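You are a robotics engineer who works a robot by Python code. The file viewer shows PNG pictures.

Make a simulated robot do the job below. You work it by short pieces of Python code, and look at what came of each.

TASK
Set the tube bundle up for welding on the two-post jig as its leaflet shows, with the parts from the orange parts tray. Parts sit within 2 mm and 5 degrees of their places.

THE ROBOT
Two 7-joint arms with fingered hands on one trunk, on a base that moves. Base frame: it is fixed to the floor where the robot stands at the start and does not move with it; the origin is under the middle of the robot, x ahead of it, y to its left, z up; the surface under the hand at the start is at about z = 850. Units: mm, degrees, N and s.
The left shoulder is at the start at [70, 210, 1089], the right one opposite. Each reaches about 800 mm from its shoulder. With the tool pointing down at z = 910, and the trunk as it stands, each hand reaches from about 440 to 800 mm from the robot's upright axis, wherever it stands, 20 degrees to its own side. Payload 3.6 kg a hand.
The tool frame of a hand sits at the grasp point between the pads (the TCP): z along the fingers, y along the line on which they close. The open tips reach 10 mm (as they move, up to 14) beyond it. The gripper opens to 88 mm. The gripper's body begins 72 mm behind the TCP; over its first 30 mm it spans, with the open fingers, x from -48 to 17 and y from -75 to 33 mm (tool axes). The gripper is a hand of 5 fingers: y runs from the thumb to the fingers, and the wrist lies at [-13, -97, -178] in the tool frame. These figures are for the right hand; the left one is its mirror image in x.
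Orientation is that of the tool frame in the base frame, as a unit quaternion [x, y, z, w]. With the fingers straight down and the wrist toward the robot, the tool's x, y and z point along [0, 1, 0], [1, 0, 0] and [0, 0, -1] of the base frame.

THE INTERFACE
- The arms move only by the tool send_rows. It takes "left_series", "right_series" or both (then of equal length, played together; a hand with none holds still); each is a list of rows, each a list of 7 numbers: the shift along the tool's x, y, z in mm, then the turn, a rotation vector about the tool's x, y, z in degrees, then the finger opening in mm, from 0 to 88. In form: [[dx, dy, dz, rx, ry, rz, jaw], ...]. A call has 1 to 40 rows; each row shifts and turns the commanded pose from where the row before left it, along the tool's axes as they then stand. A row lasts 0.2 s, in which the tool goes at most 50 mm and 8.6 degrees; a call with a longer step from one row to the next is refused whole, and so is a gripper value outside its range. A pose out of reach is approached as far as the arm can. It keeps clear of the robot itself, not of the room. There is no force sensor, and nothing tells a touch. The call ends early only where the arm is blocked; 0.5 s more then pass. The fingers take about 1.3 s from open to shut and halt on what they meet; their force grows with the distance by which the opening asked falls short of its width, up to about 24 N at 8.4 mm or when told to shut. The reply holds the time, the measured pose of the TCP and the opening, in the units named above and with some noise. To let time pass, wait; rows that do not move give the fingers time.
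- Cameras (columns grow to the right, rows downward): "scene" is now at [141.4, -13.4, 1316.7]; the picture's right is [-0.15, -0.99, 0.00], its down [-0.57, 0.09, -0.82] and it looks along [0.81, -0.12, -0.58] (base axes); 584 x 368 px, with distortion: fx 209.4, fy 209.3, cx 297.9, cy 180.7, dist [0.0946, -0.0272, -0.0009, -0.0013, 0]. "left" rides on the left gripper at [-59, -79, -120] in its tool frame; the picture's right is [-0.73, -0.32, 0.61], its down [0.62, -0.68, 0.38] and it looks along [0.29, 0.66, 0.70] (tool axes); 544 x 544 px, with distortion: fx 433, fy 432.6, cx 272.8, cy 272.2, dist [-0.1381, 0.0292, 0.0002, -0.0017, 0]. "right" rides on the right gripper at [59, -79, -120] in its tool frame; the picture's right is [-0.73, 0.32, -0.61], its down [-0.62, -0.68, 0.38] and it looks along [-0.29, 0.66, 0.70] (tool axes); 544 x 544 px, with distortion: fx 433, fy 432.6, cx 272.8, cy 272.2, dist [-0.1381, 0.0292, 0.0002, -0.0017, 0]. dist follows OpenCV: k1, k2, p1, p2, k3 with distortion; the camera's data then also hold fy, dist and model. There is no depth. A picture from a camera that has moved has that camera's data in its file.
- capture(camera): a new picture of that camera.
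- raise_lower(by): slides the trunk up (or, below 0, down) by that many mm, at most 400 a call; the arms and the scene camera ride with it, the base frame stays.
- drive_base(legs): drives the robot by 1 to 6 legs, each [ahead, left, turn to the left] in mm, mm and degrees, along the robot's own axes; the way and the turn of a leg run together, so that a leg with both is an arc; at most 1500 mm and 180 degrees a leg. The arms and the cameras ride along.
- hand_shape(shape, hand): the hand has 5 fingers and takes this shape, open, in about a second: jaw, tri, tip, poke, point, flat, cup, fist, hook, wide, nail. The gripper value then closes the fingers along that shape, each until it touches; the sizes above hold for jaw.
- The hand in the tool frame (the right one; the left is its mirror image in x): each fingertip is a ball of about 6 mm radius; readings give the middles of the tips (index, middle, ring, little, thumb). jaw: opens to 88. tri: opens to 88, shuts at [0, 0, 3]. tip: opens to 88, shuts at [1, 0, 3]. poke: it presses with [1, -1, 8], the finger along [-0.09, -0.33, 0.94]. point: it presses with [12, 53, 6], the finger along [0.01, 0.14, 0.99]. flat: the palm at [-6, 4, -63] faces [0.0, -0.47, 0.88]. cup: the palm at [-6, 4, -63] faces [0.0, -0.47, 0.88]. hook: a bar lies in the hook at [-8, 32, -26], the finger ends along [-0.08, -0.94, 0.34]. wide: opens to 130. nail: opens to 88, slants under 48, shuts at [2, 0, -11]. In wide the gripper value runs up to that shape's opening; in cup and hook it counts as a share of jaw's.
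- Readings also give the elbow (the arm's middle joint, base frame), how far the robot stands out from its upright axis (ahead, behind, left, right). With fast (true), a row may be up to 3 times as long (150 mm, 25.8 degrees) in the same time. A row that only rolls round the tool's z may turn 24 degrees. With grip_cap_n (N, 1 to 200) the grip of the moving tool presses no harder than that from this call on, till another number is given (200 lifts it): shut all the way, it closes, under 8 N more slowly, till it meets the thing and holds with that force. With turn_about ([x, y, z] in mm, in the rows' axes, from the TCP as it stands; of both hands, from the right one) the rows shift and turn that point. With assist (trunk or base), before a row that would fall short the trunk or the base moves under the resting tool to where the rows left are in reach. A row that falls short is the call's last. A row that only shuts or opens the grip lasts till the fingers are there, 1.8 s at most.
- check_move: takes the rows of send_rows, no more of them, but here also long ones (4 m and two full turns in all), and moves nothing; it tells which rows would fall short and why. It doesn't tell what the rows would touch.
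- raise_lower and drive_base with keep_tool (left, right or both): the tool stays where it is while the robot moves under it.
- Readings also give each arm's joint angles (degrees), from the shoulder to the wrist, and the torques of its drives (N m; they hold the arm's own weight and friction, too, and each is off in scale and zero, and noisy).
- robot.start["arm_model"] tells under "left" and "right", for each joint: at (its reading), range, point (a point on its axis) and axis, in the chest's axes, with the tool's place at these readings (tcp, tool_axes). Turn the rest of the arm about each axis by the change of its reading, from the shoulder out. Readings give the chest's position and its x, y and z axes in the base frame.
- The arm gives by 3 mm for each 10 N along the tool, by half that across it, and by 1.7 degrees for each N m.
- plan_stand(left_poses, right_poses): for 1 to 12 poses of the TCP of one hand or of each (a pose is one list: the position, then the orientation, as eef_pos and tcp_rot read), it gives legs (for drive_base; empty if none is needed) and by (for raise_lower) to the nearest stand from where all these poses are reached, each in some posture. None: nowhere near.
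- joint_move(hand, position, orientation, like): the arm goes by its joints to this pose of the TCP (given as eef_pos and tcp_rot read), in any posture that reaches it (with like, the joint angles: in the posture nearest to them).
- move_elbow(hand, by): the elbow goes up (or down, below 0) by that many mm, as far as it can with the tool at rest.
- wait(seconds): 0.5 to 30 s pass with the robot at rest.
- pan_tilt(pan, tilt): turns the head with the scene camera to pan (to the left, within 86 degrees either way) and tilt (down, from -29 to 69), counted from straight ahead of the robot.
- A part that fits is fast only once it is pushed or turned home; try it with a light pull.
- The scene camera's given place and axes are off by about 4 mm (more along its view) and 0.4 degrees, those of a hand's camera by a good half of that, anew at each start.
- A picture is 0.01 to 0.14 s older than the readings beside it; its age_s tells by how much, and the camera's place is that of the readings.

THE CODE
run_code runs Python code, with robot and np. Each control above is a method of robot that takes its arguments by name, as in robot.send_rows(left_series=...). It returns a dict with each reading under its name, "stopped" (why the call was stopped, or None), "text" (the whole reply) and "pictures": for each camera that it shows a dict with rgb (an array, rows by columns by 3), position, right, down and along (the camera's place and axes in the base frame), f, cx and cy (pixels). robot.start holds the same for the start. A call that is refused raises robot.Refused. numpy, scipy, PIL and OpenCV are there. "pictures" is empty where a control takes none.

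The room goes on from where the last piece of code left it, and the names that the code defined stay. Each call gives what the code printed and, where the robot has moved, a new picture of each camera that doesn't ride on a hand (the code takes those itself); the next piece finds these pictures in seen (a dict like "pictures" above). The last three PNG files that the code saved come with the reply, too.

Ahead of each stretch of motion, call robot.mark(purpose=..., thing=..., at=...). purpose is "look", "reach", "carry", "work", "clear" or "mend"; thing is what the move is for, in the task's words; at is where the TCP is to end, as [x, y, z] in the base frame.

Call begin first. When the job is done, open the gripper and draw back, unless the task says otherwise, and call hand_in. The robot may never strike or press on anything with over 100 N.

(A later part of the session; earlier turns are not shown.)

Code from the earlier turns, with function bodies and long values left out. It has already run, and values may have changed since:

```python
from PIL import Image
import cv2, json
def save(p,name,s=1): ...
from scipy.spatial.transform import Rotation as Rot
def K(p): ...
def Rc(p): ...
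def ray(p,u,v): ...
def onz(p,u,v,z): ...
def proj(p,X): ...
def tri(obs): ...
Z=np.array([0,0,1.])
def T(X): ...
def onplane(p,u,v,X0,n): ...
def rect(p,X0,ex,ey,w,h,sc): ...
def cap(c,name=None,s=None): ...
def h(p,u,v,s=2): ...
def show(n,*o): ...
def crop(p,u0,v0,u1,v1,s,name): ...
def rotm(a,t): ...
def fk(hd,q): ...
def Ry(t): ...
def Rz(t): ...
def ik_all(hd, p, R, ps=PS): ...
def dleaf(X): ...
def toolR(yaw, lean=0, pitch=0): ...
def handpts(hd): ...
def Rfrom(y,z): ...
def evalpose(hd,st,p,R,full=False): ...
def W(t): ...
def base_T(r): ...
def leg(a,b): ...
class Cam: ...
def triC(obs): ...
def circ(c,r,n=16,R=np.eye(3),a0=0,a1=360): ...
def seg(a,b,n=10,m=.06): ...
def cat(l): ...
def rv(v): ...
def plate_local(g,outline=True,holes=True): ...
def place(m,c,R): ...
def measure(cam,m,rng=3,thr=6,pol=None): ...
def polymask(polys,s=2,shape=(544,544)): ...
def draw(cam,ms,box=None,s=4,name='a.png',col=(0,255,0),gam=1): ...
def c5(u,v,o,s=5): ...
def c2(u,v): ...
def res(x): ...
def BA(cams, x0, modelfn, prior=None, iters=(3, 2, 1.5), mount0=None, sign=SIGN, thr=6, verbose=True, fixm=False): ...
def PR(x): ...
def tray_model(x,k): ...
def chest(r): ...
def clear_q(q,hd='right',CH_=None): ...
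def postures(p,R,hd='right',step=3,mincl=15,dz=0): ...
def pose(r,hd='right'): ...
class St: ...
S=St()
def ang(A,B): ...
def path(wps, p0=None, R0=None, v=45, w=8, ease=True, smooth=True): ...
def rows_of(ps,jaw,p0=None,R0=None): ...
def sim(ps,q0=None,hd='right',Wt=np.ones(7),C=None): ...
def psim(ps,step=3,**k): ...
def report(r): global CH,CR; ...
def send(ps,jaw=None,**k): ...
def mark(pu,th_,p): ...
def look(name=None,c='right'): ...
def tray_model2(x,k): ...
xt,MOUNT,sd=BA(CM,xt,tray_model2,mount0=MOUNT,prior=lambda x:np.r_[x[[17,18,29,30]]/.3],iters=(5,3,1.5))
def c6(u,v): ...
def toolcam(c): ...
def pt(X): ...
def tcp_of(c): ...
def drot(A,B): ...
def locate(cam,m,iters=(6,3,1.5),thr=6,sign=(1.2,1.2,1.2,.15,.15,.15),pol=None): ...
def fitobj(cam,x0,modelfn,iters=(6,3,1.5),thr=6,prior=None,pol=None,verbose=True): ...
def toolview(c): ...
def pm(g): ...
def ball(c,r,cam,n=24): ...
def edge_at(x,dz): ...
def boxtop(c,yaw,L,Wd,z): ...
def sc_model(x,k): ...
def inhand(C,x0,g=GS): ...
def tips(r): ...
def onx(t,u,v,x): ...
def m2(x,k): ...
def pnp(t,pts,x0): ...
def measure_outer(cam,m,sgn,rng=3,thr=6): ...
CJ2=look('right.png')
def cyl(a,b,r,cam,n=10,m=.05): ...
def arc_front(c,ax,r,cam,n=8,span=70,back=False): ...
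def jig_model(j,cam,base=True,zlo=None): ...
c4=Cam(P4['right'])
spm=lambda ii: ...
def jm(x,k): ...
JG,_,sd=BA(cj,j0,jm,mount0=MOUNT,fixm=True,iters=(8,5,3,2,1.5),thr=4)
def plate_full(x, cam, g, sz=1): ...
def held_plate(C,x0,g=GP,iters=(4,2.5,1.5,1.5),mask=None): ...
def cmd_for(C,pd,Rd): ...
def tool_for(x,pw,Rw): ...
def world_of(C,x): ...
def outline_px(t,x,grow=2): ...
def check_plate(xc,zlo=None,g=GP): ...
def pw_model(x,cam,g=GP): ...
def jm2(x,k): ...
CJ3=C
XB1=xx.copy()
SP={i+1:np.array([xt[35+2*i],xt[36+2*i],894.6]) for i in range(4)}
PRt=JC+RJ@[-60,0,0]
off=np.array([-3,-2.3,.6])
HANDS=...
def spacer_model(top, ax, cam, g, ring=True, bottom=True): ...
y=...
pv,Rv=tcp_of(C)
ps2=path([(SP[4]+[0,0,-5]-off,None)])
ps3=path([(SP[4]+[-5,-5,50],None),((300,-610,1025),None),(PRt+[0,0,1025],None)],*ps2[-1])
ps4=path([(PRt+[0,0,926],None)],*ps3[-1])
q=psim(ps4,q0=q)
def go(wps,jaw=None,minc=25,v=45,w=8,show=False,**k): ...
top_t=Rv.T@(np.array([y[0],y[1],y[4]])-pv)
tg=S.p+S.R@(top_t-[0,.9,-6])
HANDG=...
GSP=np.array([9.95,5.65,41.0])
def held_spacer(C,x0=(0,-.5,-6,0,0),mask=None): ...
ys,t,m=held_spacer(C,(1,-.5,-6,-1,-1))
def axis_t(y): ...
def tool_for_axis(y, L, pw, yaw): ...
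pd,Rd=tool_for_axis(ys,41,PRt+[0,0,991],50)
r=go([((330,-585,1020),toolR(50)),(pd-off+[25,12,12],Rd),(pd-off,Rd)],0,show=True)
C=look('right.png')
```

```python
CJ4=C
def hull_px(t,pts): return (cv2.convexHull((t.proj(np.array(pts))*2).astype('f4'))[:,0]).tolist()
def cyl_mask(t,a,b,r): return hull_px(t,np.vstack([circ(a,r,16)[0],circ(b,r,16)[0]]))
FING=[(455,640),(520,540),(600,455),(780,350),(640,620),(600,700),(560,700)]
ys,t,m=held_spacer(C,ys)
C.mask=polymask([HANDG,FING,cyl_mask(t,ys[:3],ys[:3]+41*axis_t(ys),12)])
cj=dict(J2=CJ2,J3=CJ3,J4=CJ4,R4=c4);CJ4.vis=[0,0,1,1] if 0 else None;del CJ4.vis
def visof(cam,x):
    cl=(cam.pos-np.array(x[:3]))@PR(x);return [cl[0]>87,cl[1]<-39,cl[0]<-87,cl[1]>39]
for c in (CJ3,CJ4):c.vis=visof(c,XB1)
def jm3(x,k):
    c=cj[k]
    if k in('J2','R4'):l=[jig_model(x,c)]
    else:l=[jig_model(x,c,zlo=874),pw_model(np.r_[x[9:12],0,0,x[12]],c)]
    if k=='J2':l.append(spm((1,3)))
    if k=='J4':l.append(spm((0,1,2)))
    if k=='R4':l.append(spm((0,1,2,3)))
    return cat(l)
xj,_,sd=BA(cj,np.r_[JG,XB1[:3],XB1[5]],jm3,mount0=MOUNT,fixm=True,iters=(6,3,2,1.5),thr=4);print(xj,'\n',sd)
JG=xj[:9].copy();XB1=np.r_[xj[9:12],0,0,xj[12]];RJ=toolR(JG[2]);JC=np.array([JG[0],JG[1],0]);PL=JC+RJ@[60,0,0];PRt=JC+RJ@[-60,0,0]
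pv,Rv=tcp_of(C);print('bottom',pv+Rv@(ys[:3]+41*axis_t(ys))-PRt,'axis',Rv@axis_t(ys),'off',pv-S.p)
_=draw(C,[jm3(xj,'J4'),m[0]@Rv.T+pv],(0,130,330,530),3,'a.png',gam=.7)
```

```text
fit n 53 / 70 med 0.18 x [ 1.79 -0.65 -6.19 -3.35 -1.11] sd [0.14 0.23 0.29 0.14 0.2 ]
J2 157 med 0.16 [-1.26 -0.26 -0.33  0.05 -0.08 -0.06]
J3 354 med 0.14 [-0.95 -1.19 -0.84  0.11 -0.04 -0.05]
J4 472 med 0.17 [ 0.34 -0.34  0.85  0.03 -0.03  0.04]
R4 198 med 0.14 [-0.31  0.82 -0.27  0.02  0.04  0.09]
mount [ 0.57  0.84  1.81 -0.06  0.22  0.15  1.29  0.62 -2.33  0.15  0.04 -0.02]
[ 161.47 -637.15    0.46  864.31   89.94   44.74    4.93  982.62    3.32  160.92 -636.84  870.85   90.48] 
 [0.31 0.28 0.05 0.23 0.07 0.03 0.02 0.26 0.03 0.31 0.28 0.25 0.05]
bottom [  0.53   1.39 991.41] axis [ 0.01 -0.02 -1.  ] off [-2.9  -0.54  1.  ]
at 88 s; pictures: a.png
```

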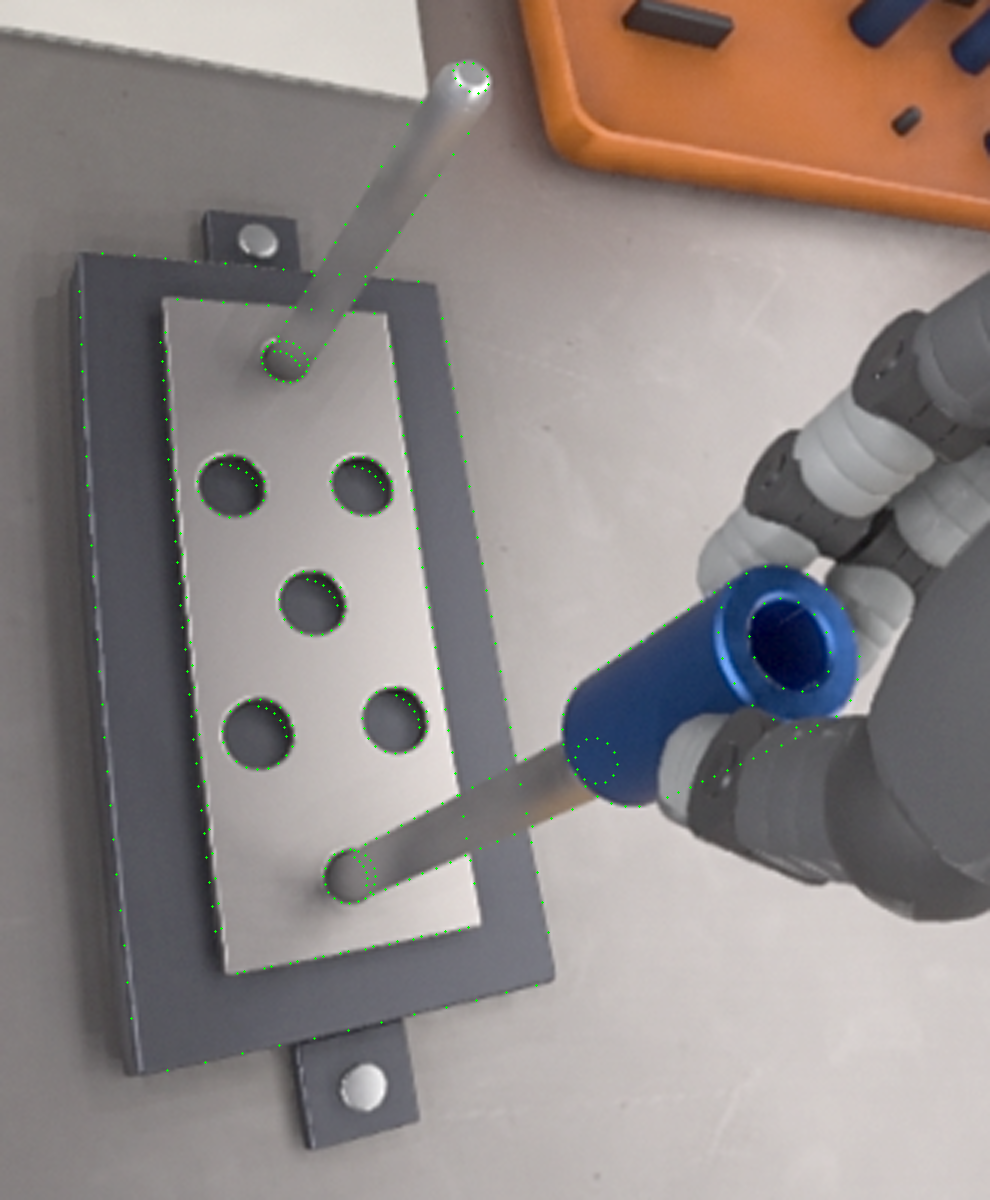

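```python
def scene_model(c,zlo=874):
    c.vis=visof(c,XB1);return cat([jig_model(JG,c,zlo=zlo),pw_model(XB1,c)])
def check_spacer(ys,post,model=scene_model,extra=[],box=(0,130,380,530)):
    C=look();ys,t,m=held_spacer(C,ys);C.mask=polymask([HANDG,FING,cyl_mask(t,ys[:3],ys[:3]+41*axis_t(ys),12)]+extra)
    pv,Rv=locate(C,model,thr=4,iters=(6,3,2,1.5));print('bottom',pv+Rv@(ys[:3]+41*axis_t(ys))-post,'top',pv+Rv@ys[:3]-post)
    _=draw(C,[model(C),m[0]@Rv.T+pv],box,3,'a.png',gam=.7);return C,ys
tp,tR=cmd_for(C,*tool_for_axis(ys,41,PRt+[0,0,987],50))
r=go([(tp,tR),(tp+[0,0,-24],tR)],0,v=6,w=3)
C,ys=check_spacer(ys,PRt)
```

```text
t 89.7 stop None tcp [ 164.2  -698.48  998.  ] d [-2.23 -1.54  1.27] dR [ 0.   0.2 -0.1] open 10.0
 q [79.3, 135.2, -122.4, 99.4, 145.0, -42.2, -94.1] elb [-101.69 -734.95 1362.6 ] cl [263. 171.] chest [-225.85 -288.88 1340.4 ] tq [-7.47, 1.08, 3.11, 0.69, 0.25, -0.02, 0.05]
["right joints allow a turn about the tool's z of: [80.0, -130.0]"]
fit n 52 / 70 med 0.2 x [ 2.34 -0.98 -6.31 -4.05 -0.76] sd [0.14 0.23 0.29 0.14 0.19]
locate n 367 med 0.16 d [ 0.1  -0.26 -0.21  0.02  0.02  0.05] | tcp [ 162.8  -697.76  997.63] off [-3.63 -0.82  0.9 ] [ 0.06  0.09 -0.03]
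bottom [ -0.86  -0.44 963.05] top [  -1.35   -0.16 1004.04]
at 90 s; pictures: scene, a.png
```

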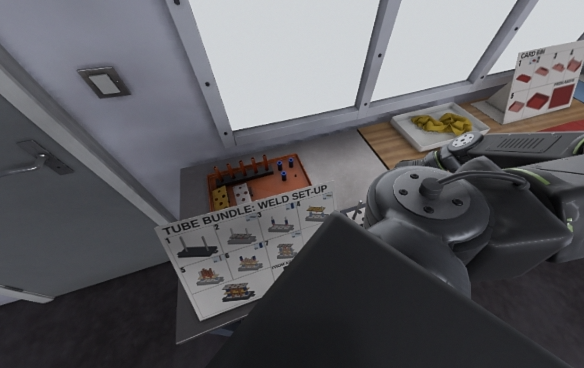

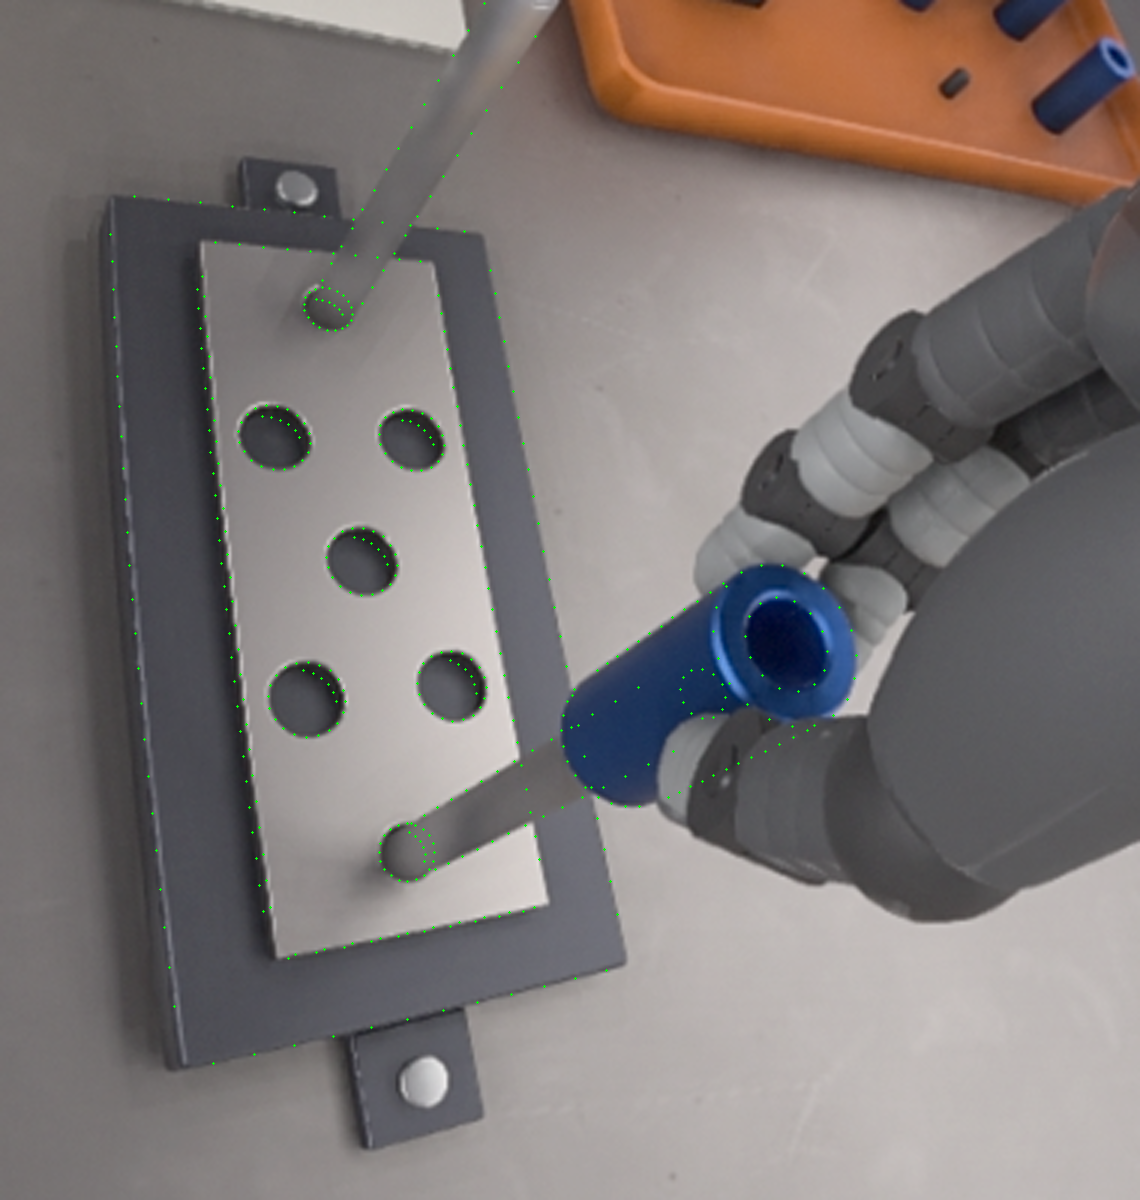

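```python
pv,Rv=tcp_of(C)
r=go([(S.p+[.7,.2,929-pv[2]],None)],0,v=18)
Cx=look()
mark('clear','blue spacer',PRt+[0,0,1005])
r=send([(S.p,S.R)],32)
r=go([(S.p+[0,0,76],None)],36,v=35)
C=look();C.mask=polymask([HANDS]);pv,Rv=locate(C,scene_model,thr=4)
y=fitobj(C,[PRt[0],PRt[1],911.5],lambda y:spacer_model(y,-Z,C,GSP),iters=(5,3,1.5),prior=lambda y:(y[:2]-PRt[:2])/.4);print(y-PRt)
Image.fromarray(np.hstack([draw(Cx,[],(60,130,460,530),2,None,gam=.7),draw(C,[spacer_model(y,-Z,C,GSP)],(0,130,400,530),2,None,gam=.7)])).save('a.png')
```

```text
t 91.3 stop None tcp [ 164.99 -699.4   928.8 ] d [-2.14 -2.67  0.7 ] dR [ 0.   0.2 -0.1] open 11.7
 q [92.8, 132.3, -135.3, 91.0, 141.9, -40.9, -97.5] elb [ -89.19 -733.5  1303.9 ] cl [258. 189.] chest [-224.83 -290.93 1334.8 ] tq [-6.52, -1.02, 2.87, 0.7, 0.28, 0.08, 0.04]
["right joints allow a turn about the tool's z of: [80.0, -130.0]"]
t 92.8 stop None tcp [ 165.07 -699.47  928.8 ] d [-2.07 -2.73  0.7 ] dR [ 0.   0.2 -0.1] open 34.0
 q [92.8, 132.3, -135.3, 91.0, 141.9, -40.9, -97.5] elb [ -89.19 -733.5  1303.9 ] cl [258. 189.] chest [-224.89 -291.01 1334.8 ] tq [-6.78, -0.91, 2.96, 0.85, 0.3, 0.01, 0.04]
["right joints allow a turn about the tool's z of: [80.0, -130.0]"]
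t 94.1 stop None tcp [ 163.63 -699.3  1003.6 ] d [-3.5  -2.57 -0.5 ] dR [ 0.   0.2 -0.1] open 37.0
 q [80.4, 137.2, -119.9, 100.5, 140.9, -44.4, -90.0] elb [-113.22 -733.7  1356.  ] cl [265. 173.] chest [-224.89 -291.01 1334.8 ] tq [-7.44, 1.49, 3.29, 0.46, 0.43, 0.02, 0.03]
["right joints allow a turn about the tool's z of: [80.0, -120.0]"]
locate n 354 med 0.15 d [ 0.14 -0.23  0.37 -0.03  0.02 -0.03] | tcp [ 163.35 -698.09 1004.49] off [-3.78 -1.35  0.38] [-0.06  0.2  -0.06]
fit n 56 / 70 med 0.17 x [ 162.11 -697.38  911.9 ] sd [0.24 0.09 0.65]
[  0.17  -0.23 911.9 ]
at 94 s; pictures: scene, a.png
```

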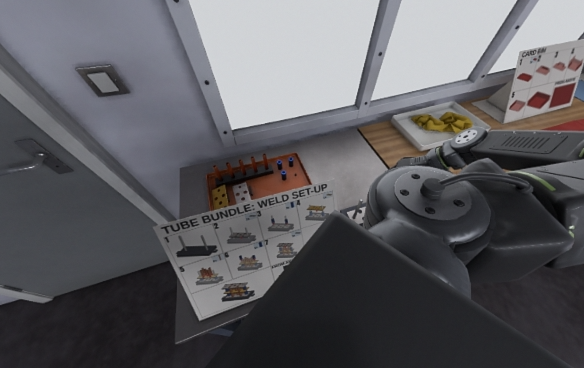

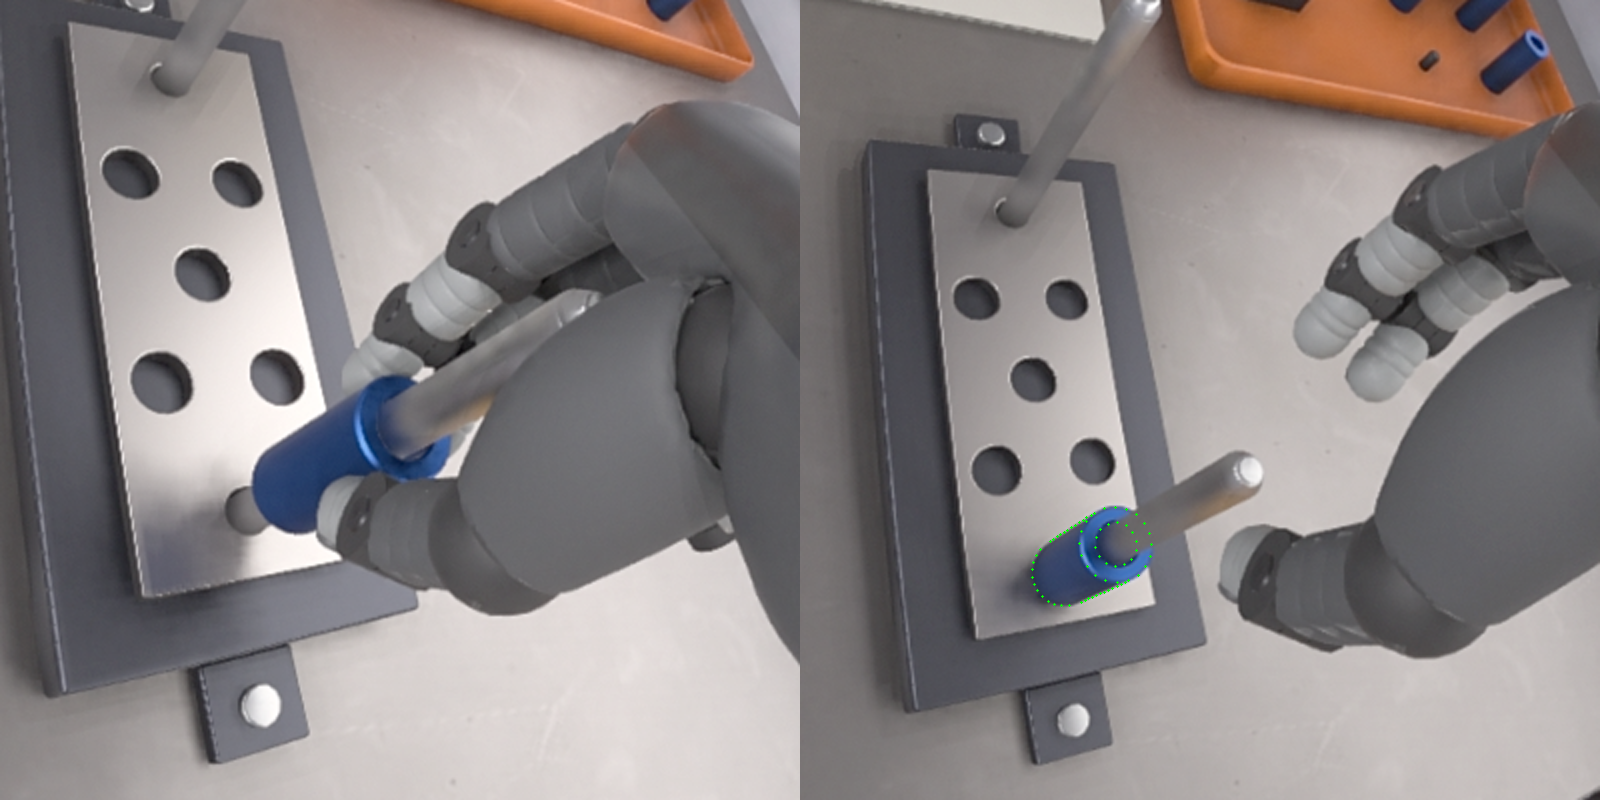

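```python
def hover_spacer(i,yaw,via):
    mark('reach','blue spacer',SP[i]+[0,0,-5])
    r=go(via+[(SP[i]+[-8,-10,45]-off,toolR(yaw)),(SP[i]+[0,0,22]-off,toolR(yaw))],36)
    C=look();C.mask=polymask([HANDS])
    y=fitobj(C,SP[i],lambda y:spacer_model(y,-Z,C,GSP),iters=(8,4,2,1.5),prior=lambda y:[(y[2]-894.8)/.7]);print(y-SP[i])
    pv,Rv=tcp_of(C);top_t=Rv.T@(y-pv);print('in tool',top_t)
    _=draw(C,[spacer_model(y,-Z,C,GSP)],(60,200,360,500),3,'a.png',gam=.7);return top_t
def grab_spacer(top_t,post):
    r=go([(S.p+S.R@(top_t-[0,0,-6]),None)],32,v=14)
    r=send([(S.p,S.R)],0,grip_cap_n=7);print(tips(r))
    mark('carry','blue spacer',post+[0,0,929])
off=np.array([-3,-2.3,.6])
top_t=hover_spacer(3,60,[((300,-600,1005),toolR(60))])
```

```text
t 96.9 stop None tcp [ 418.48 -394.62  917.5 ] d [-2.79 -2.89  1.5 ] dR [-0.1  0.1 -0.1] open 37.0
 q [64.4, 71.2, -103.5, 78.2, 126.0, -19.7, -51.2] elb [ 185.14 -609.63 1275.8 ] cl [ 89. 137.] chest [-224.86 -288.8  1338.5 ] tq [9.53, 2.76, 3.38, 0.58, 0.13, 0.36, 0.02]
["right joints allow a turn about the tool's z of: [0.0, -60.0]"]
fit n 69 / 70 med 0.3 x [ 417.83 -394.15  894.04] sd [0.17 0.08 0.3 ]
[-0.45 -0.12 -0.56]
in tool [-1.31  0.15 22.07]
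at 97 s; pictures: scene, a.png
```

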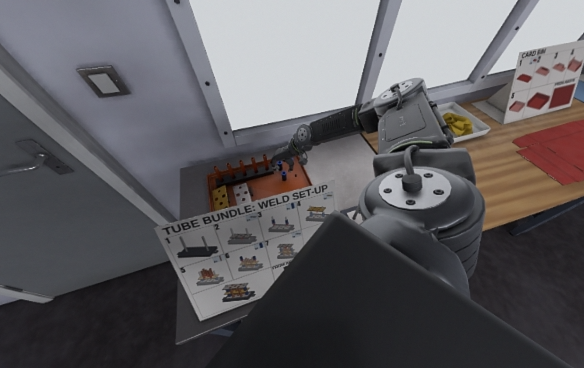

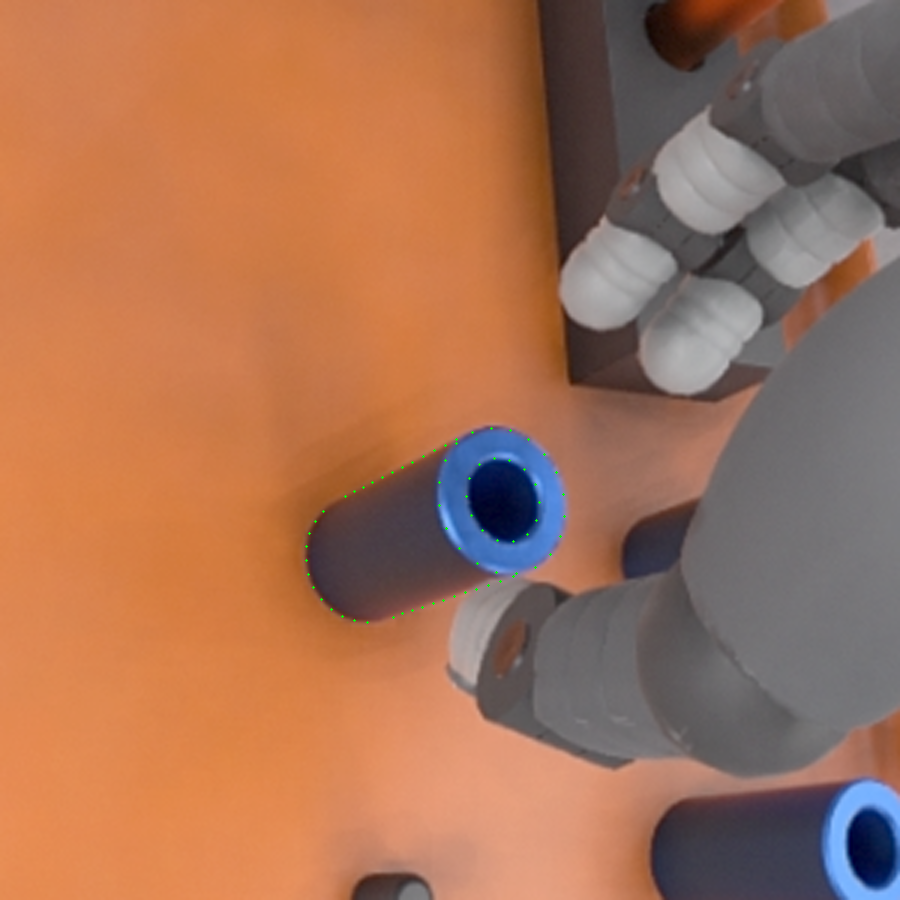

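```python
grab_spacer(top_t,PL)
ys=np.array([1.8,-.7,-6.2,-3,-1])
pd,Rd=tool_for_axis(ys,41,PL+[0,0,992],60)
def lift_and_carry(lift,via,end,Rd,jaw=0,**k):
    p1=path([(S.p+[0,0,lift],None)],v=lift/2.01,ease=False)
    ps=p1+path(via+[(end+[22,-4,12],Rd),(end,Rd)],*p1[-1])
    o=sim(ps);mc=np.min([x[2] for x in o],0);me=max(x[1] for x in o);print('clear',mc,'err',me);
    if mc.min()<25 or me>2: psim(ps)
    assert mc.min()>25 and me<2
    return send(ps,jaw,**k)
r=lift_and_carry(20,[((395,-450,965),None),((305,-580,1025),None)],pd-off,Rd)
def scene2(c): return cat([scene_model(c),spacer_model(PRt+[0,0,911.9],-Z,c,GSP)])
C,ys=check_spacer(ys,PL,scene2,box=(0,160,380,544))
```

```text
t 98.0 stop None tcp [ 420.3  -394.33  887.6 ] d [-2.18 -2.07 -0.33] dR [-0.1  0.1 -0.1] open 31.8
 q [57.0, 67.7, -98.1, 72.5, 131.8, -19.2, -58.8] elb [ 189.4  -598.42 1256.7 ] cl [ 77. 150.] chest [-224.46 -288.49 1338.5 ] tq [9.84, 4.15, 3.3, 0.34, 0.21, 0.33, 0.0]
["right joints allow a turn about the tool's z of: [0.0, -60.0]"]
t 99.5 stop None tcp [ 420.45 -394.46  887.7 ] d [-2.03 -2.2  -0.23] dR [-0.1  0.1 -0.1] open 12.3
 q [57.0, 67.7, -98.2, 72.5, 131.8, -19.1, -58.8] elb [ 189.4  -598.42 1256.7 ] cl [ 77. 150.] chest [-224.54 -288.42 1338.5 ] tq [10.29, 4.36, 3.13, 0.73, 0.12, 0.21, 0.11]
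["right joints allow a turn about the tool's z of: [0.0, -60.0]"]
[[7.0, 14.0, 4.2], [-6.7, 11.4, 3.7], [-0.2, -13.2, 2.0]]
clear [79.51 50.35] err 0.0035192534228307005
t 102.9 stop None tcp [ 162.56 -575.8  1028.2 ] d [-3.1  -0.91  2.07] dR [0.1 0.1 0. ] open 12.9
 q [71.2, 133.9, -114.3, 123.3, 130.9, -31.5, -77.0] elb [ -89.42 -732.38 1387.  ] cl [162.  49.] chest [-224.35 -288.97 1338.8 ] tq [-5.62, 2.06, 3.25, 1.36, 0.36, 0.06, 0.13]
["right joints allow a turn about the tool's z of: [60.0, -170.0]"]
fit n 58 / 70 med 0.31 x [ 2.13  1.51 -6.77 -2.27 -1.72] sd [0.14 0.19 0.26 0.15 0.15]
locate n 201 med 0.15 d [-0.43 -0.42  0.49 -0.06  0.06  0.06] | tcp [ 162.41 -575.44 1027.35] off [-3.26 -0.55  1.22] [ 0.18  0.11 -0.09]
bottom [ -0.18   3.73 993.26] top [   0.6     3.79 1034.26]
at 103 s; pictures: scene, a.png
```

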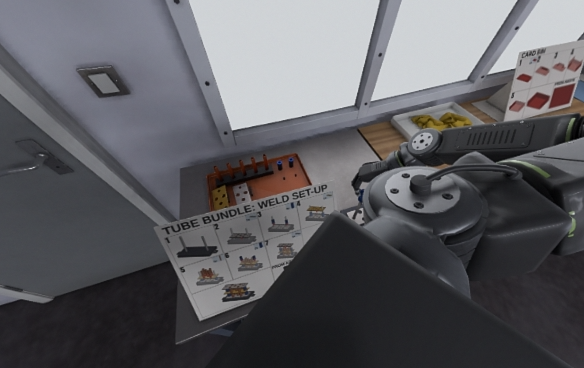

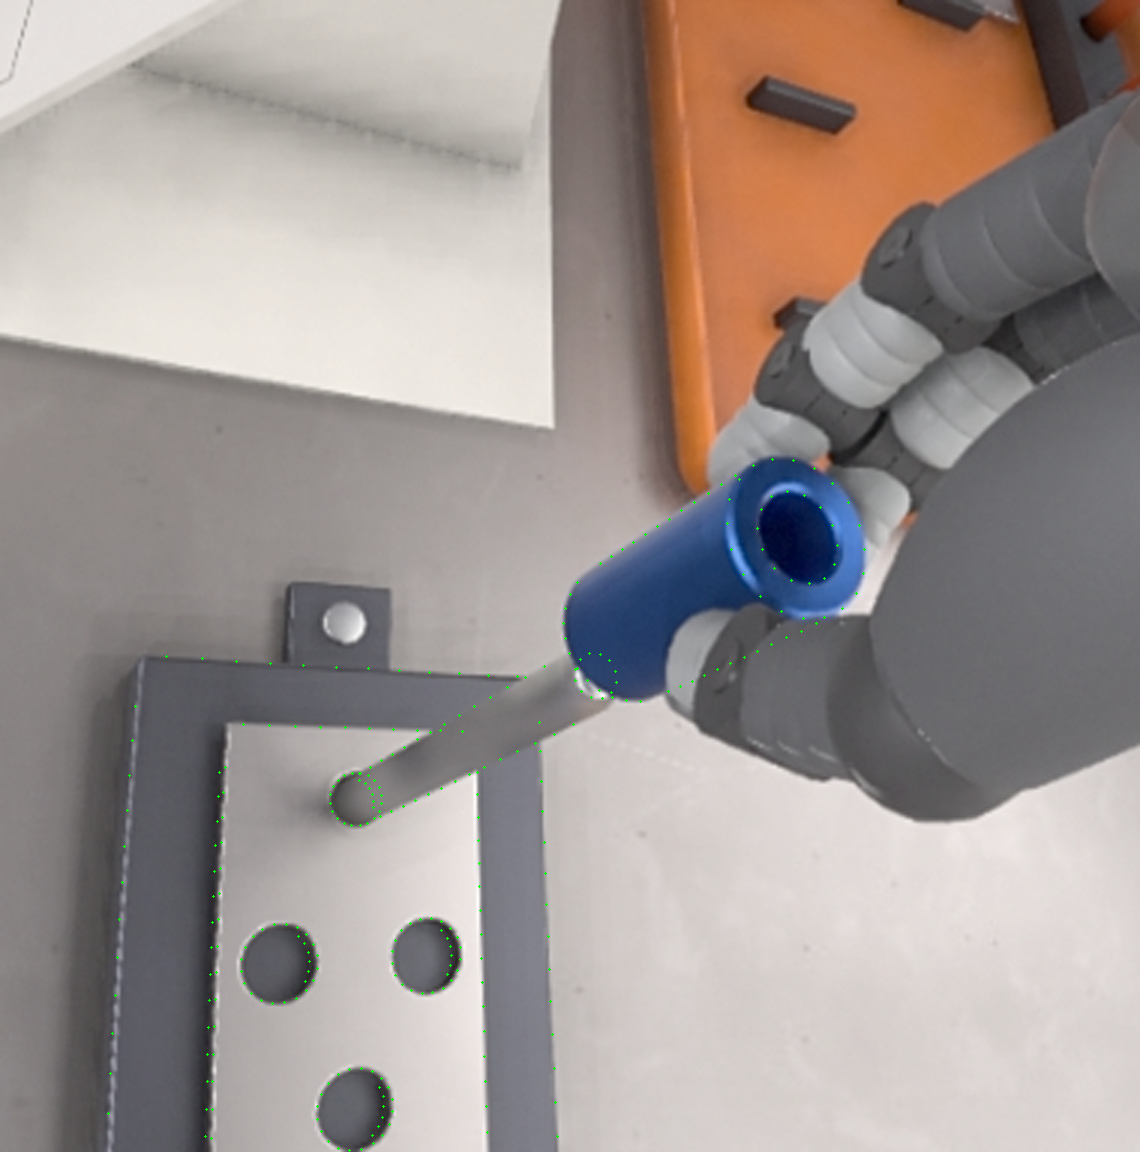

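```python
tp,tR=cmd_for(C,*tool_for_axis(ys,41,PL+[0,0,987.5],60))
r=go([(tp,tR),(tp+[0,0,-24],tR)],0,v=6,w=3)
C,ys=check_spacer(ys,PL,scene2,box=(0,160,380,544))
```

```text
t 104.7 stop None tcp [ 161.52 -579.5   998.1 ] d [-3.68 -0.83  1.72] dR [0.1 0.2 0.1] open 12.9
 q [76.4, 132.1, -121.8, 119.7, 130.7, -29.6, -81.5] elb [ -85.02 -734.93 1368.4 ] cl [157.  62.] chest [-224.66 -288.72 1338.8 ] tq [-5.01, 1.89, 2.58, 1.36, 0.1, 0.15, -0.01]
["right joints allow a turn about the tool's z of: [70.0, -180.0]"]
fit n 57 / 70 med 0.2 x [ 2.37  1.29 -7.   -2.93 -0.25] sd [0.14 0.2  0.27 0.15 0.16]
locate n 194 med 0.17 d [ 0.62  0.71  0.89 -0.03  0.04  0.11] | tcp [ 161.56 -580.02  997.48] off [-3.64 -1.35  1.1 ] [ 0.24  0.18 -0.14]
bottom [  0.2   -0.17 963.62] top [  -0.68   -0.89 1004.61]
at 105 s; pictures: scene, a.png
```

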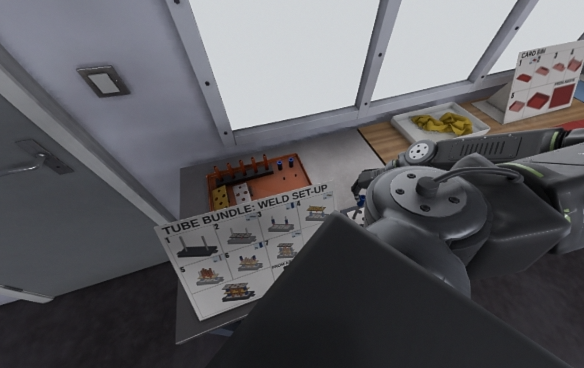

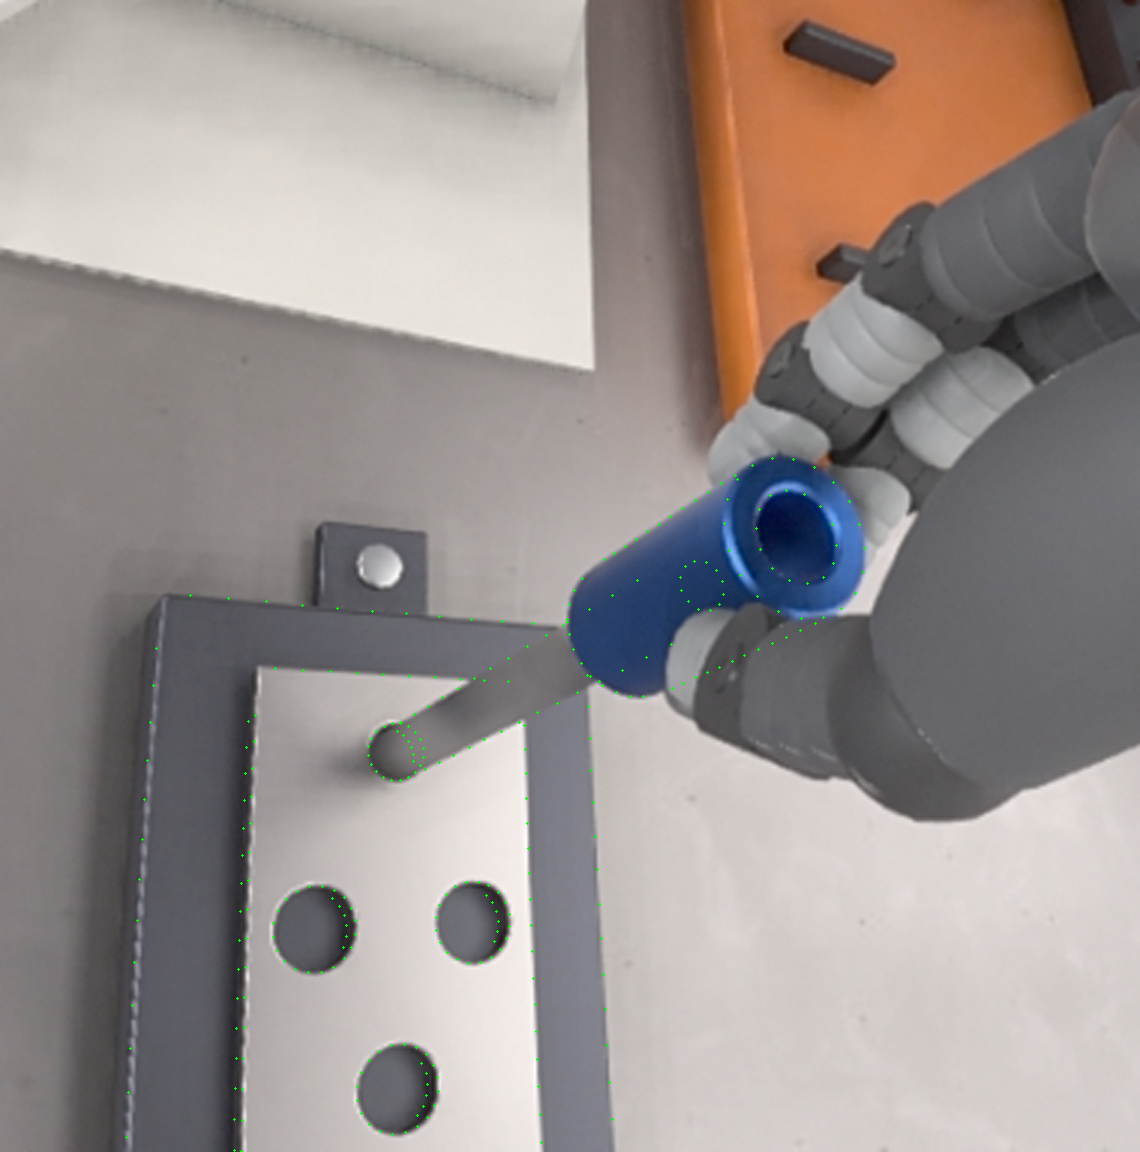

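```python
pv,Rv=tcp_of(C)
r=go([(S.p+[.3,.6,929-pv[2]],None)],0,v=18)
mark('clear','blue spacer',PL+[0,0,1005])
r=send([(S.p,S.R)],32)
r=go([(S.p+[0,0,76],None)],36,v=35)
C=look();C.mask=polymask([HANDS]);pv,Rv=locate(C,scene_model,thr=4)
y=fitobj(C,[PL[0],PL[1],911.5],lambda y:spacer_model(y,-Z,C,GSP),iters=(5,3,1.5),prior=lambda y:(y[:2]-PL[:2])/.4);print(y-PL)
_=draw(C,[spacer_model(y,-Z,C,GSP)],None,2,'a.png',gam=.7)
```

```text
t 106.4 stop None tcp [ 162.8  -581.24  928.8 ] d [-2.7  -3.17  0.9 ] dR [-0.   0.1 -0.1] open 13.0
 q [88.7, 126.2, -138.9, 110.6, 132.8, -24.8, -89.5] elb [ -59.78 -737.32 1322.  ] cl [145.  76.] chest [-224.86 -288.8  1339.2 ] tq [-5.06, -0.69, 2.49, 2.24, 0.16, 0.12, 0.11]
["right joints allow a turn about the tool's z of: [70.0, -160.0]"]
t 108.2 stop None tcp [ 162.5  -581.12  928.8 ] d [-3.   -3.06  0.9 ] dR [0.1 0.2 0.1] open 31.1
 q [88.6, 126.2, -138.9, 110.7, 132.7, -24.8, -89.4] elb [ -59.78 -737.32 1322.  ] cl [145.  76.] chest [-224.77 -289.01 1339.2 ] tq [-4.61, -0.25, 2.59, 2.11, 0.22, 0.07, 0.04]
["right joints allow a turn about the tool's z of: [70.0, -160.0]"]
t 109.6 stop None tcp [ 161.82 -581.46 1003.2 ] d [-3.68 -3.39 -0.7 ] dR [ 0.1  0.2 -0.2] open 34.7
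 q [75.0, 132.6, -120.0, 120.7, 130.7, -29.7, -80.6] elb [ -83.99 -733.71 1373.7 ] cl [158.  59.] chest [-224.77 -289.01 1339.2 ] tq [-4.32, 2.07, 2.55, 1.63, 0.24, 0.13, 0.03]
["right joints allow a turn about the tool's z of: [70.0, -180.0]"]
locate n 195 med 0.15 d [ 0.21 -0.21 -0.26 -0.04  0.1   0.08] | tcp [ 161.36 -580.33 1004.92] off [-4.13 -2.26  1.02] [ 0.02  0.13 -0.25]
fit n 55 / 70 med 0.13 x [ 161.33 -576.96  911.24] sd [0.23 0.12 0.63]
[  0.35   0.2  911.24]
at 110 s; pictures: scene, a.png
```

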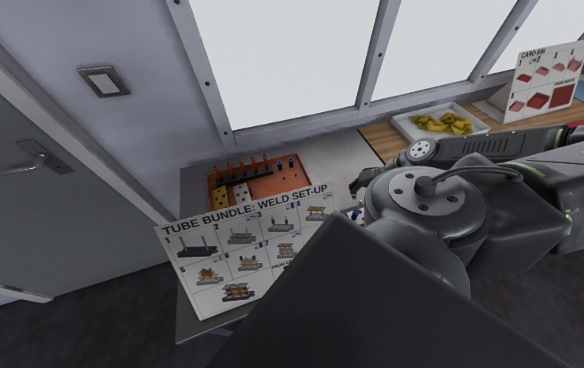

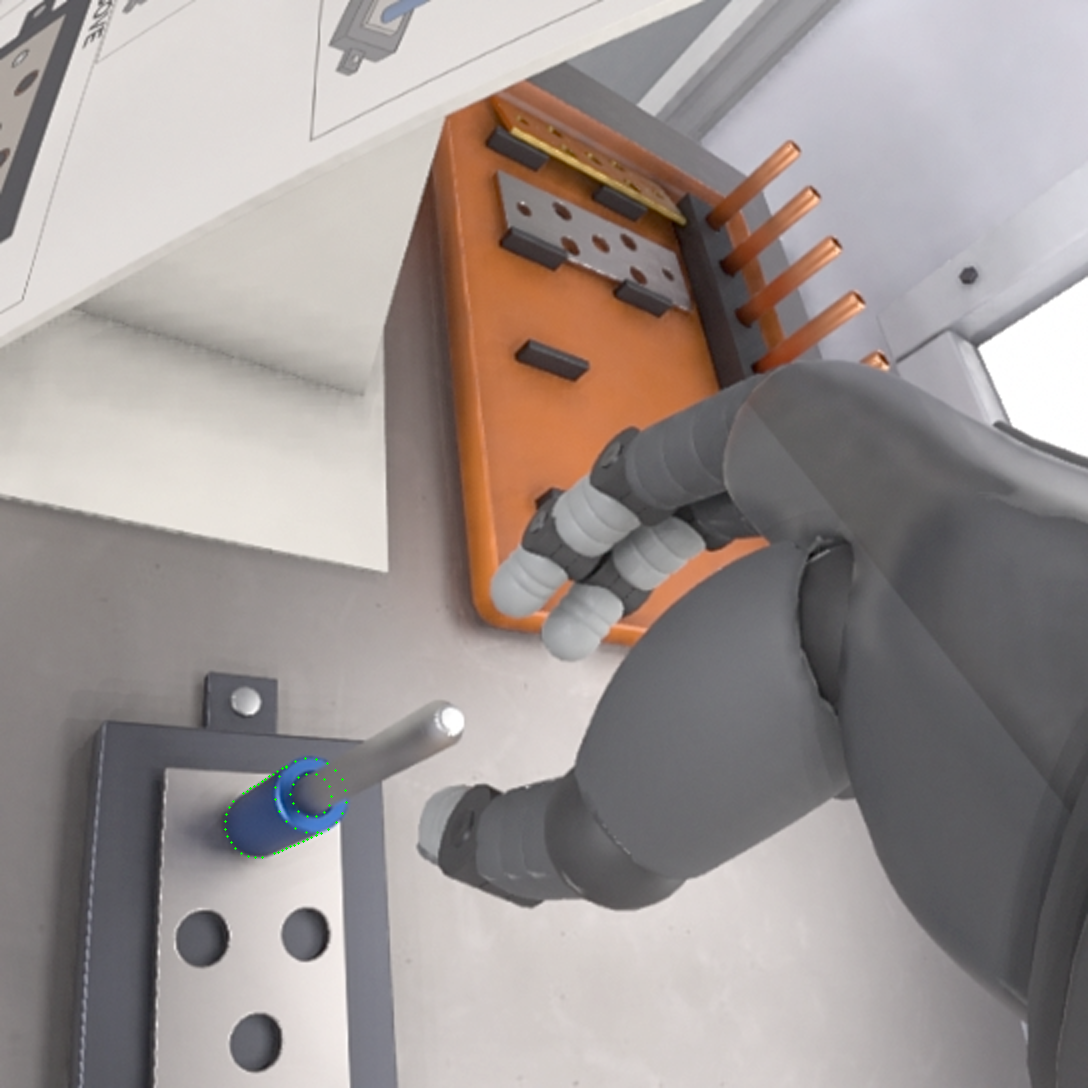

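```python
for yaw in (90,75):
  print(yaw)
  ps=path([((300,-570,1010),toolR(70)),((368,-330,985),toolR(yaw)),((372,-142,900),toolR(yaw))]);q=psim(ps,step=4)
  ps2=path([((372,-139,864),None)],*ps[-1]);q=psim(ps2,q0=q)
postures((372,-139,864),toolR(90),step=2,mincl=30)
```

```text
90
0 [ 187. -578. 1005.] [  75.  128. -118.  118.  131.  -30.  -79.] err 0.0 cl [149.  67.] elb [ -60. -738. 1369.]
4 [ 334. -522. 1007.] [  80.   99. -111.   94.  133.  -42.  -78.] err 0.0 cl [151.  96.] elb [  86. -705. 1333.]
8 [ 367. -353.  989.] [  80.   74. -110.   89.  127.  -37.  -67.] err 0.0 cl [115.  97.] elb [ 187. -619. 1311.]
12 [ 372. -190.  929.] [  74.   46. -110.   72.  127.  -29.  -59.] err 0.0 cl [ 96. 120.] elb [ 239. -484. 1267.]
14 [ 372. -142.  900.] [  70.   35. -108.   60.  129.  -29.  -61.] err 0.0 cl [ 75. 135.] elb [ 235. -432. 1239.]
min clearance [75. 67.] max err 0.0
0 [ 372. -139.  864.] [  63.   31. -103.   50.  132.  -31.  -68.] err 0.0 cl [ 46. 153.] elb [ 223. -413. 1209.]
min clearance [ 46. 153.] max err 0.0
75
0 [ 187. -578. 1005.] [  75.  128. -118.  118.  131.  -30.  -79.] err 0.0 cl [149.  67.] elb [ -60. -738. 1369.]
4 [ 334. -522. 1007.] [  79.  101. -110.   96.  131.  -39.  -73.] err 0.0 cl [146.  88.] elb [  81. -708. 1335.]
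8 [ 367. -353.  989.] [  79.   77. -109.   96.  112.  -29.  -43.] err 0.0 cl [103.  81.] elb [ 176. -632. 1312.]
12 [ 372. -190.  929.] [  76.   48. -113.   80.  101.  -19.  -21.] err 0.0 cl [ 90. 104.] elb [ 238. -495. 1274.]
14 [ 372. -142.  900.] [  71.   38. -111.   68.  103.  -19.  -22.] err 0.0 cl [ 74. 119.] elb [ 238. -444. 1247.]
min clearance [74. 67.] max err 0.0
0 [ 372. -139.  864.] [  64.   34. -106.   60.  108.  -19.  -32.] err 0.0 cl [ 48. 137.] elb [ 226. -430. 1216.]
min clearance [ 48. 137.] max err 0.0
   [  75.  -11.  135.   50.  -67.  -57. -124.] elb [ 170. -247. 1241.] cl 38 152 mg 12
   [  68.   30. -114.   50.  145.  -28.  -74.] elb [ 228. -405. 1222.] cl 58 153 mg 19
   [  63.   31. -102.   50.  131.  -31.  -68.] elb [ 222. -414. 1208.] cl 45 153 mg 33
   [ 74. -12. 130.  50. 117.  59.  58.] elb [ 165. -244. 1235.] cl 33 152 mg 11
   [ 77.  -9. 140.  50. 109.  55.  56.] elb [ 176. -251. 1246.] cl 43 152 mg 7
   [  75.   25. -136.   50.   -1.   26.   87.] elb [ 233. -381. 1246.] cl 73 153 mg 11
   [  72.   28. -125.   50.  -18.   26.   97.] elb [ 231. -394. 1235.] cl 66 153 mg 22
   [  68.   30. -114.   50.  -35.   28.  106.] elb [ 228. -405. 1222.] cl 58 153 mg 33
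   [  63.   31. -102.   50.  -49.   31.  112.] elb [ 222. -414. 1208.] cl 45 153 mg 45
at 110 s; pictures: none, as the robot has not moved
```

```python
mark('reach','yellow baffle',(372,-139,866))
r=go([((300,-570,1010),toolR(70)),((368,-330,985),toolR(90)),(np.array([372,-138,905])-off,toolR(90))],None)
r=robot.hand_shape(shape='poke',hand='right');report(r);print(r['right_fingertips']);S.jaw=88
C=look('right.png')
```

```text
t 113.2 stop None tcp [ 372.32 -136.9   904.1 ] d [-2.68 -1.2  -0.3 ] dR [0.  0.  0.1] open 34.7
 q [69.9, 36.1, -106.7, 61.5, 125.9, -29.3, -58.2] elb [ 238.16 -436.41 1240.8 ] cl [ 77. 131.] chest [-223.25 -287.68 1339.3 ] tq [16.66, 0.41, 2.89, 0.48, 0.15, 0.31, 0.06]
["right joints allow a turn about the tool's z of: [10.0, -30.0]"]
t 114.8 stop None tcp [ 372.51 -136.67  904.  ] d [-2.49 -0.97 -0.4 ] dR [0. 0. 0.] open 0.2
 q [69.9, 36.1, -106.7, 61.6, 125.8, -29.2, -58.2] elb [ 238.16 -436.41 1240.8 ] cl [ 77. 131.] chest [-223.21 -287.32 1339.3 ] tq [16.96, 0.83, 3.09, 0.63, 0.17, 0.26, 0.05]
[[1.3, 5.9, 4.8], [-7.1, -3.3, -37.3], [-21.0, -6.0, -42.5], [-31.9, -7.2, -45.6], [9.1, 2.0, -30.4]]
at 115 s; pictures: scene, right.png
```

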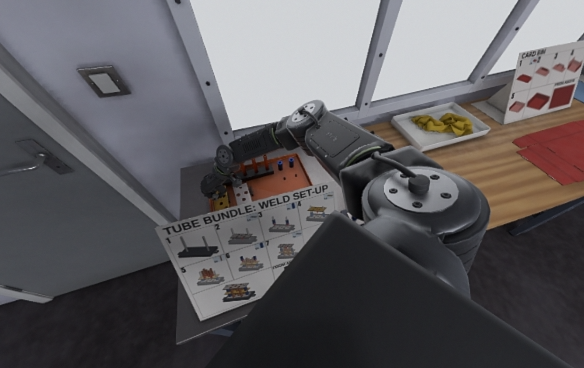

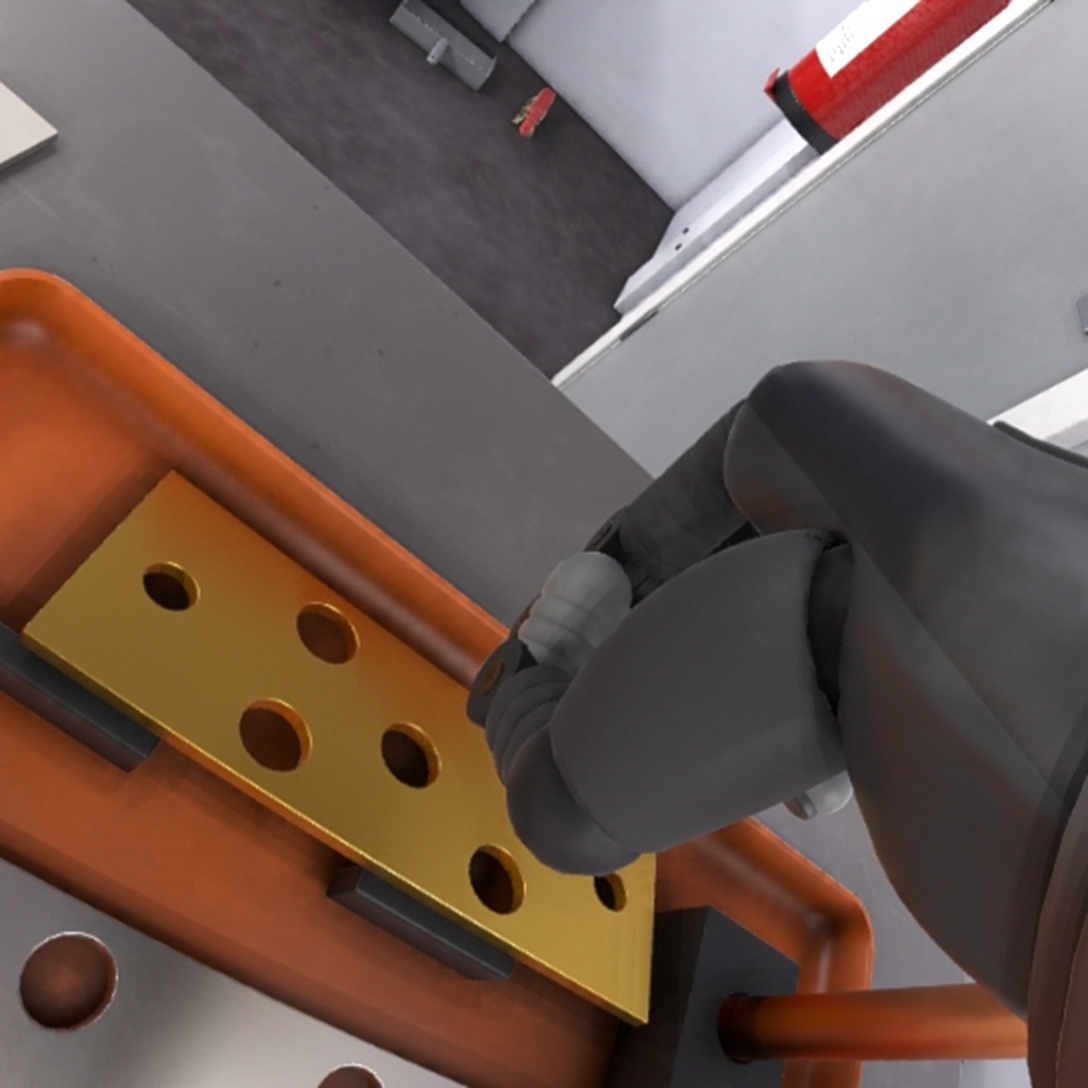

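```python
HANDK=[(455,700),(500,630),(560,545),(740,390),(780,350),(1088,420),(1088,1088),(1020,1020),(850,825),(740,830),(640,870),(560,885),(495,820)]
C.mask=polymask([HANDK]);CY=C
GYF=np.array([7.45,5.5,7.35,5.4,3.2,74.9,27.0])
def bar_model(b,cam,full=False):
    # b: u,v centre of near bar, yaw, half width, top z ; right (−v) long edges, top and foot, and the ends
    l=[];Rb=Rz(np.radians(b[2]))
    for du in(0,85):
        c=np.array([b[0],b[1],0])+Rb@[du,0,0];w=b[3];zt=b[4]
        Pq=lambda a,bb,z:c+Rb@[a,bb,0]+[0,0,z]
        l+=[seg(Pq(-20,-w,zt-.3),Pq(20,-w,zt-.3),10,.1),seg(Pq(-20,-w,854),Pq(20,-w,854),10,.1)]
        for e in(-20,20): l.append(seg(Pq(e,-w,856),Pq(e,-w,zt-2),3,.1))
        if full:l.append(seg(Pq(-20,w,zt),Pq(20,w,zt),10,.1))
    return cat(l)
def ym(x,k):
    CY.vis=[0,1,0,0]
    return cat([plate_full(x[:6],CY,np.r_[GYF[:4],x[6],GYF[5:]],sz=-1),bar_model(x[7:12],CY)])
x0=np.r_[371.7,-138.6,863.8,-15.4,.2,1.4,3.2,309,-166.5,1.3,3,866.9]
xx,_,sd=BA(dict(a=C),x0,ym,mount0=MOUNT,fixm=True,iters=(8,4,2,1.5),thr=4,prior=lambda x:[(x[10]-3)/.05,(x[11]-866.9)/.3]);print(xx,sd)
pv,Rv=tcp_of(C);off=pv-S.p;print(pv,off,drot(Rv,S.R))
_=draw(C,[ym(xx,0)],(0,220,360,544),4,'a.png',gam=.7)
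```

```text
a 284 med 0.13 [-0.17  0.11  0.2   0.03  0.02  0.02]
mount [ 0.57  0.84  1.81 -0.06  0.22  0.15  1.29  0.62 -2.33  0.14  0.05 -0.02]
[ 371.12 -137.04  864.78  -15.57    0.07    1.2     3.21  302.29 -166.53    1.21    3.    867.24] [  1.08   1.07   1.02   0.15   0.15   0.14   0.04 720.54   7.66   1.47   0.05   0.26]
[ 370.01 -135.89  903.81] [-4.99 -0.19 -0.59] [ 0.05  0.07 -0.04]
at 115 s; pictures: a.png
```

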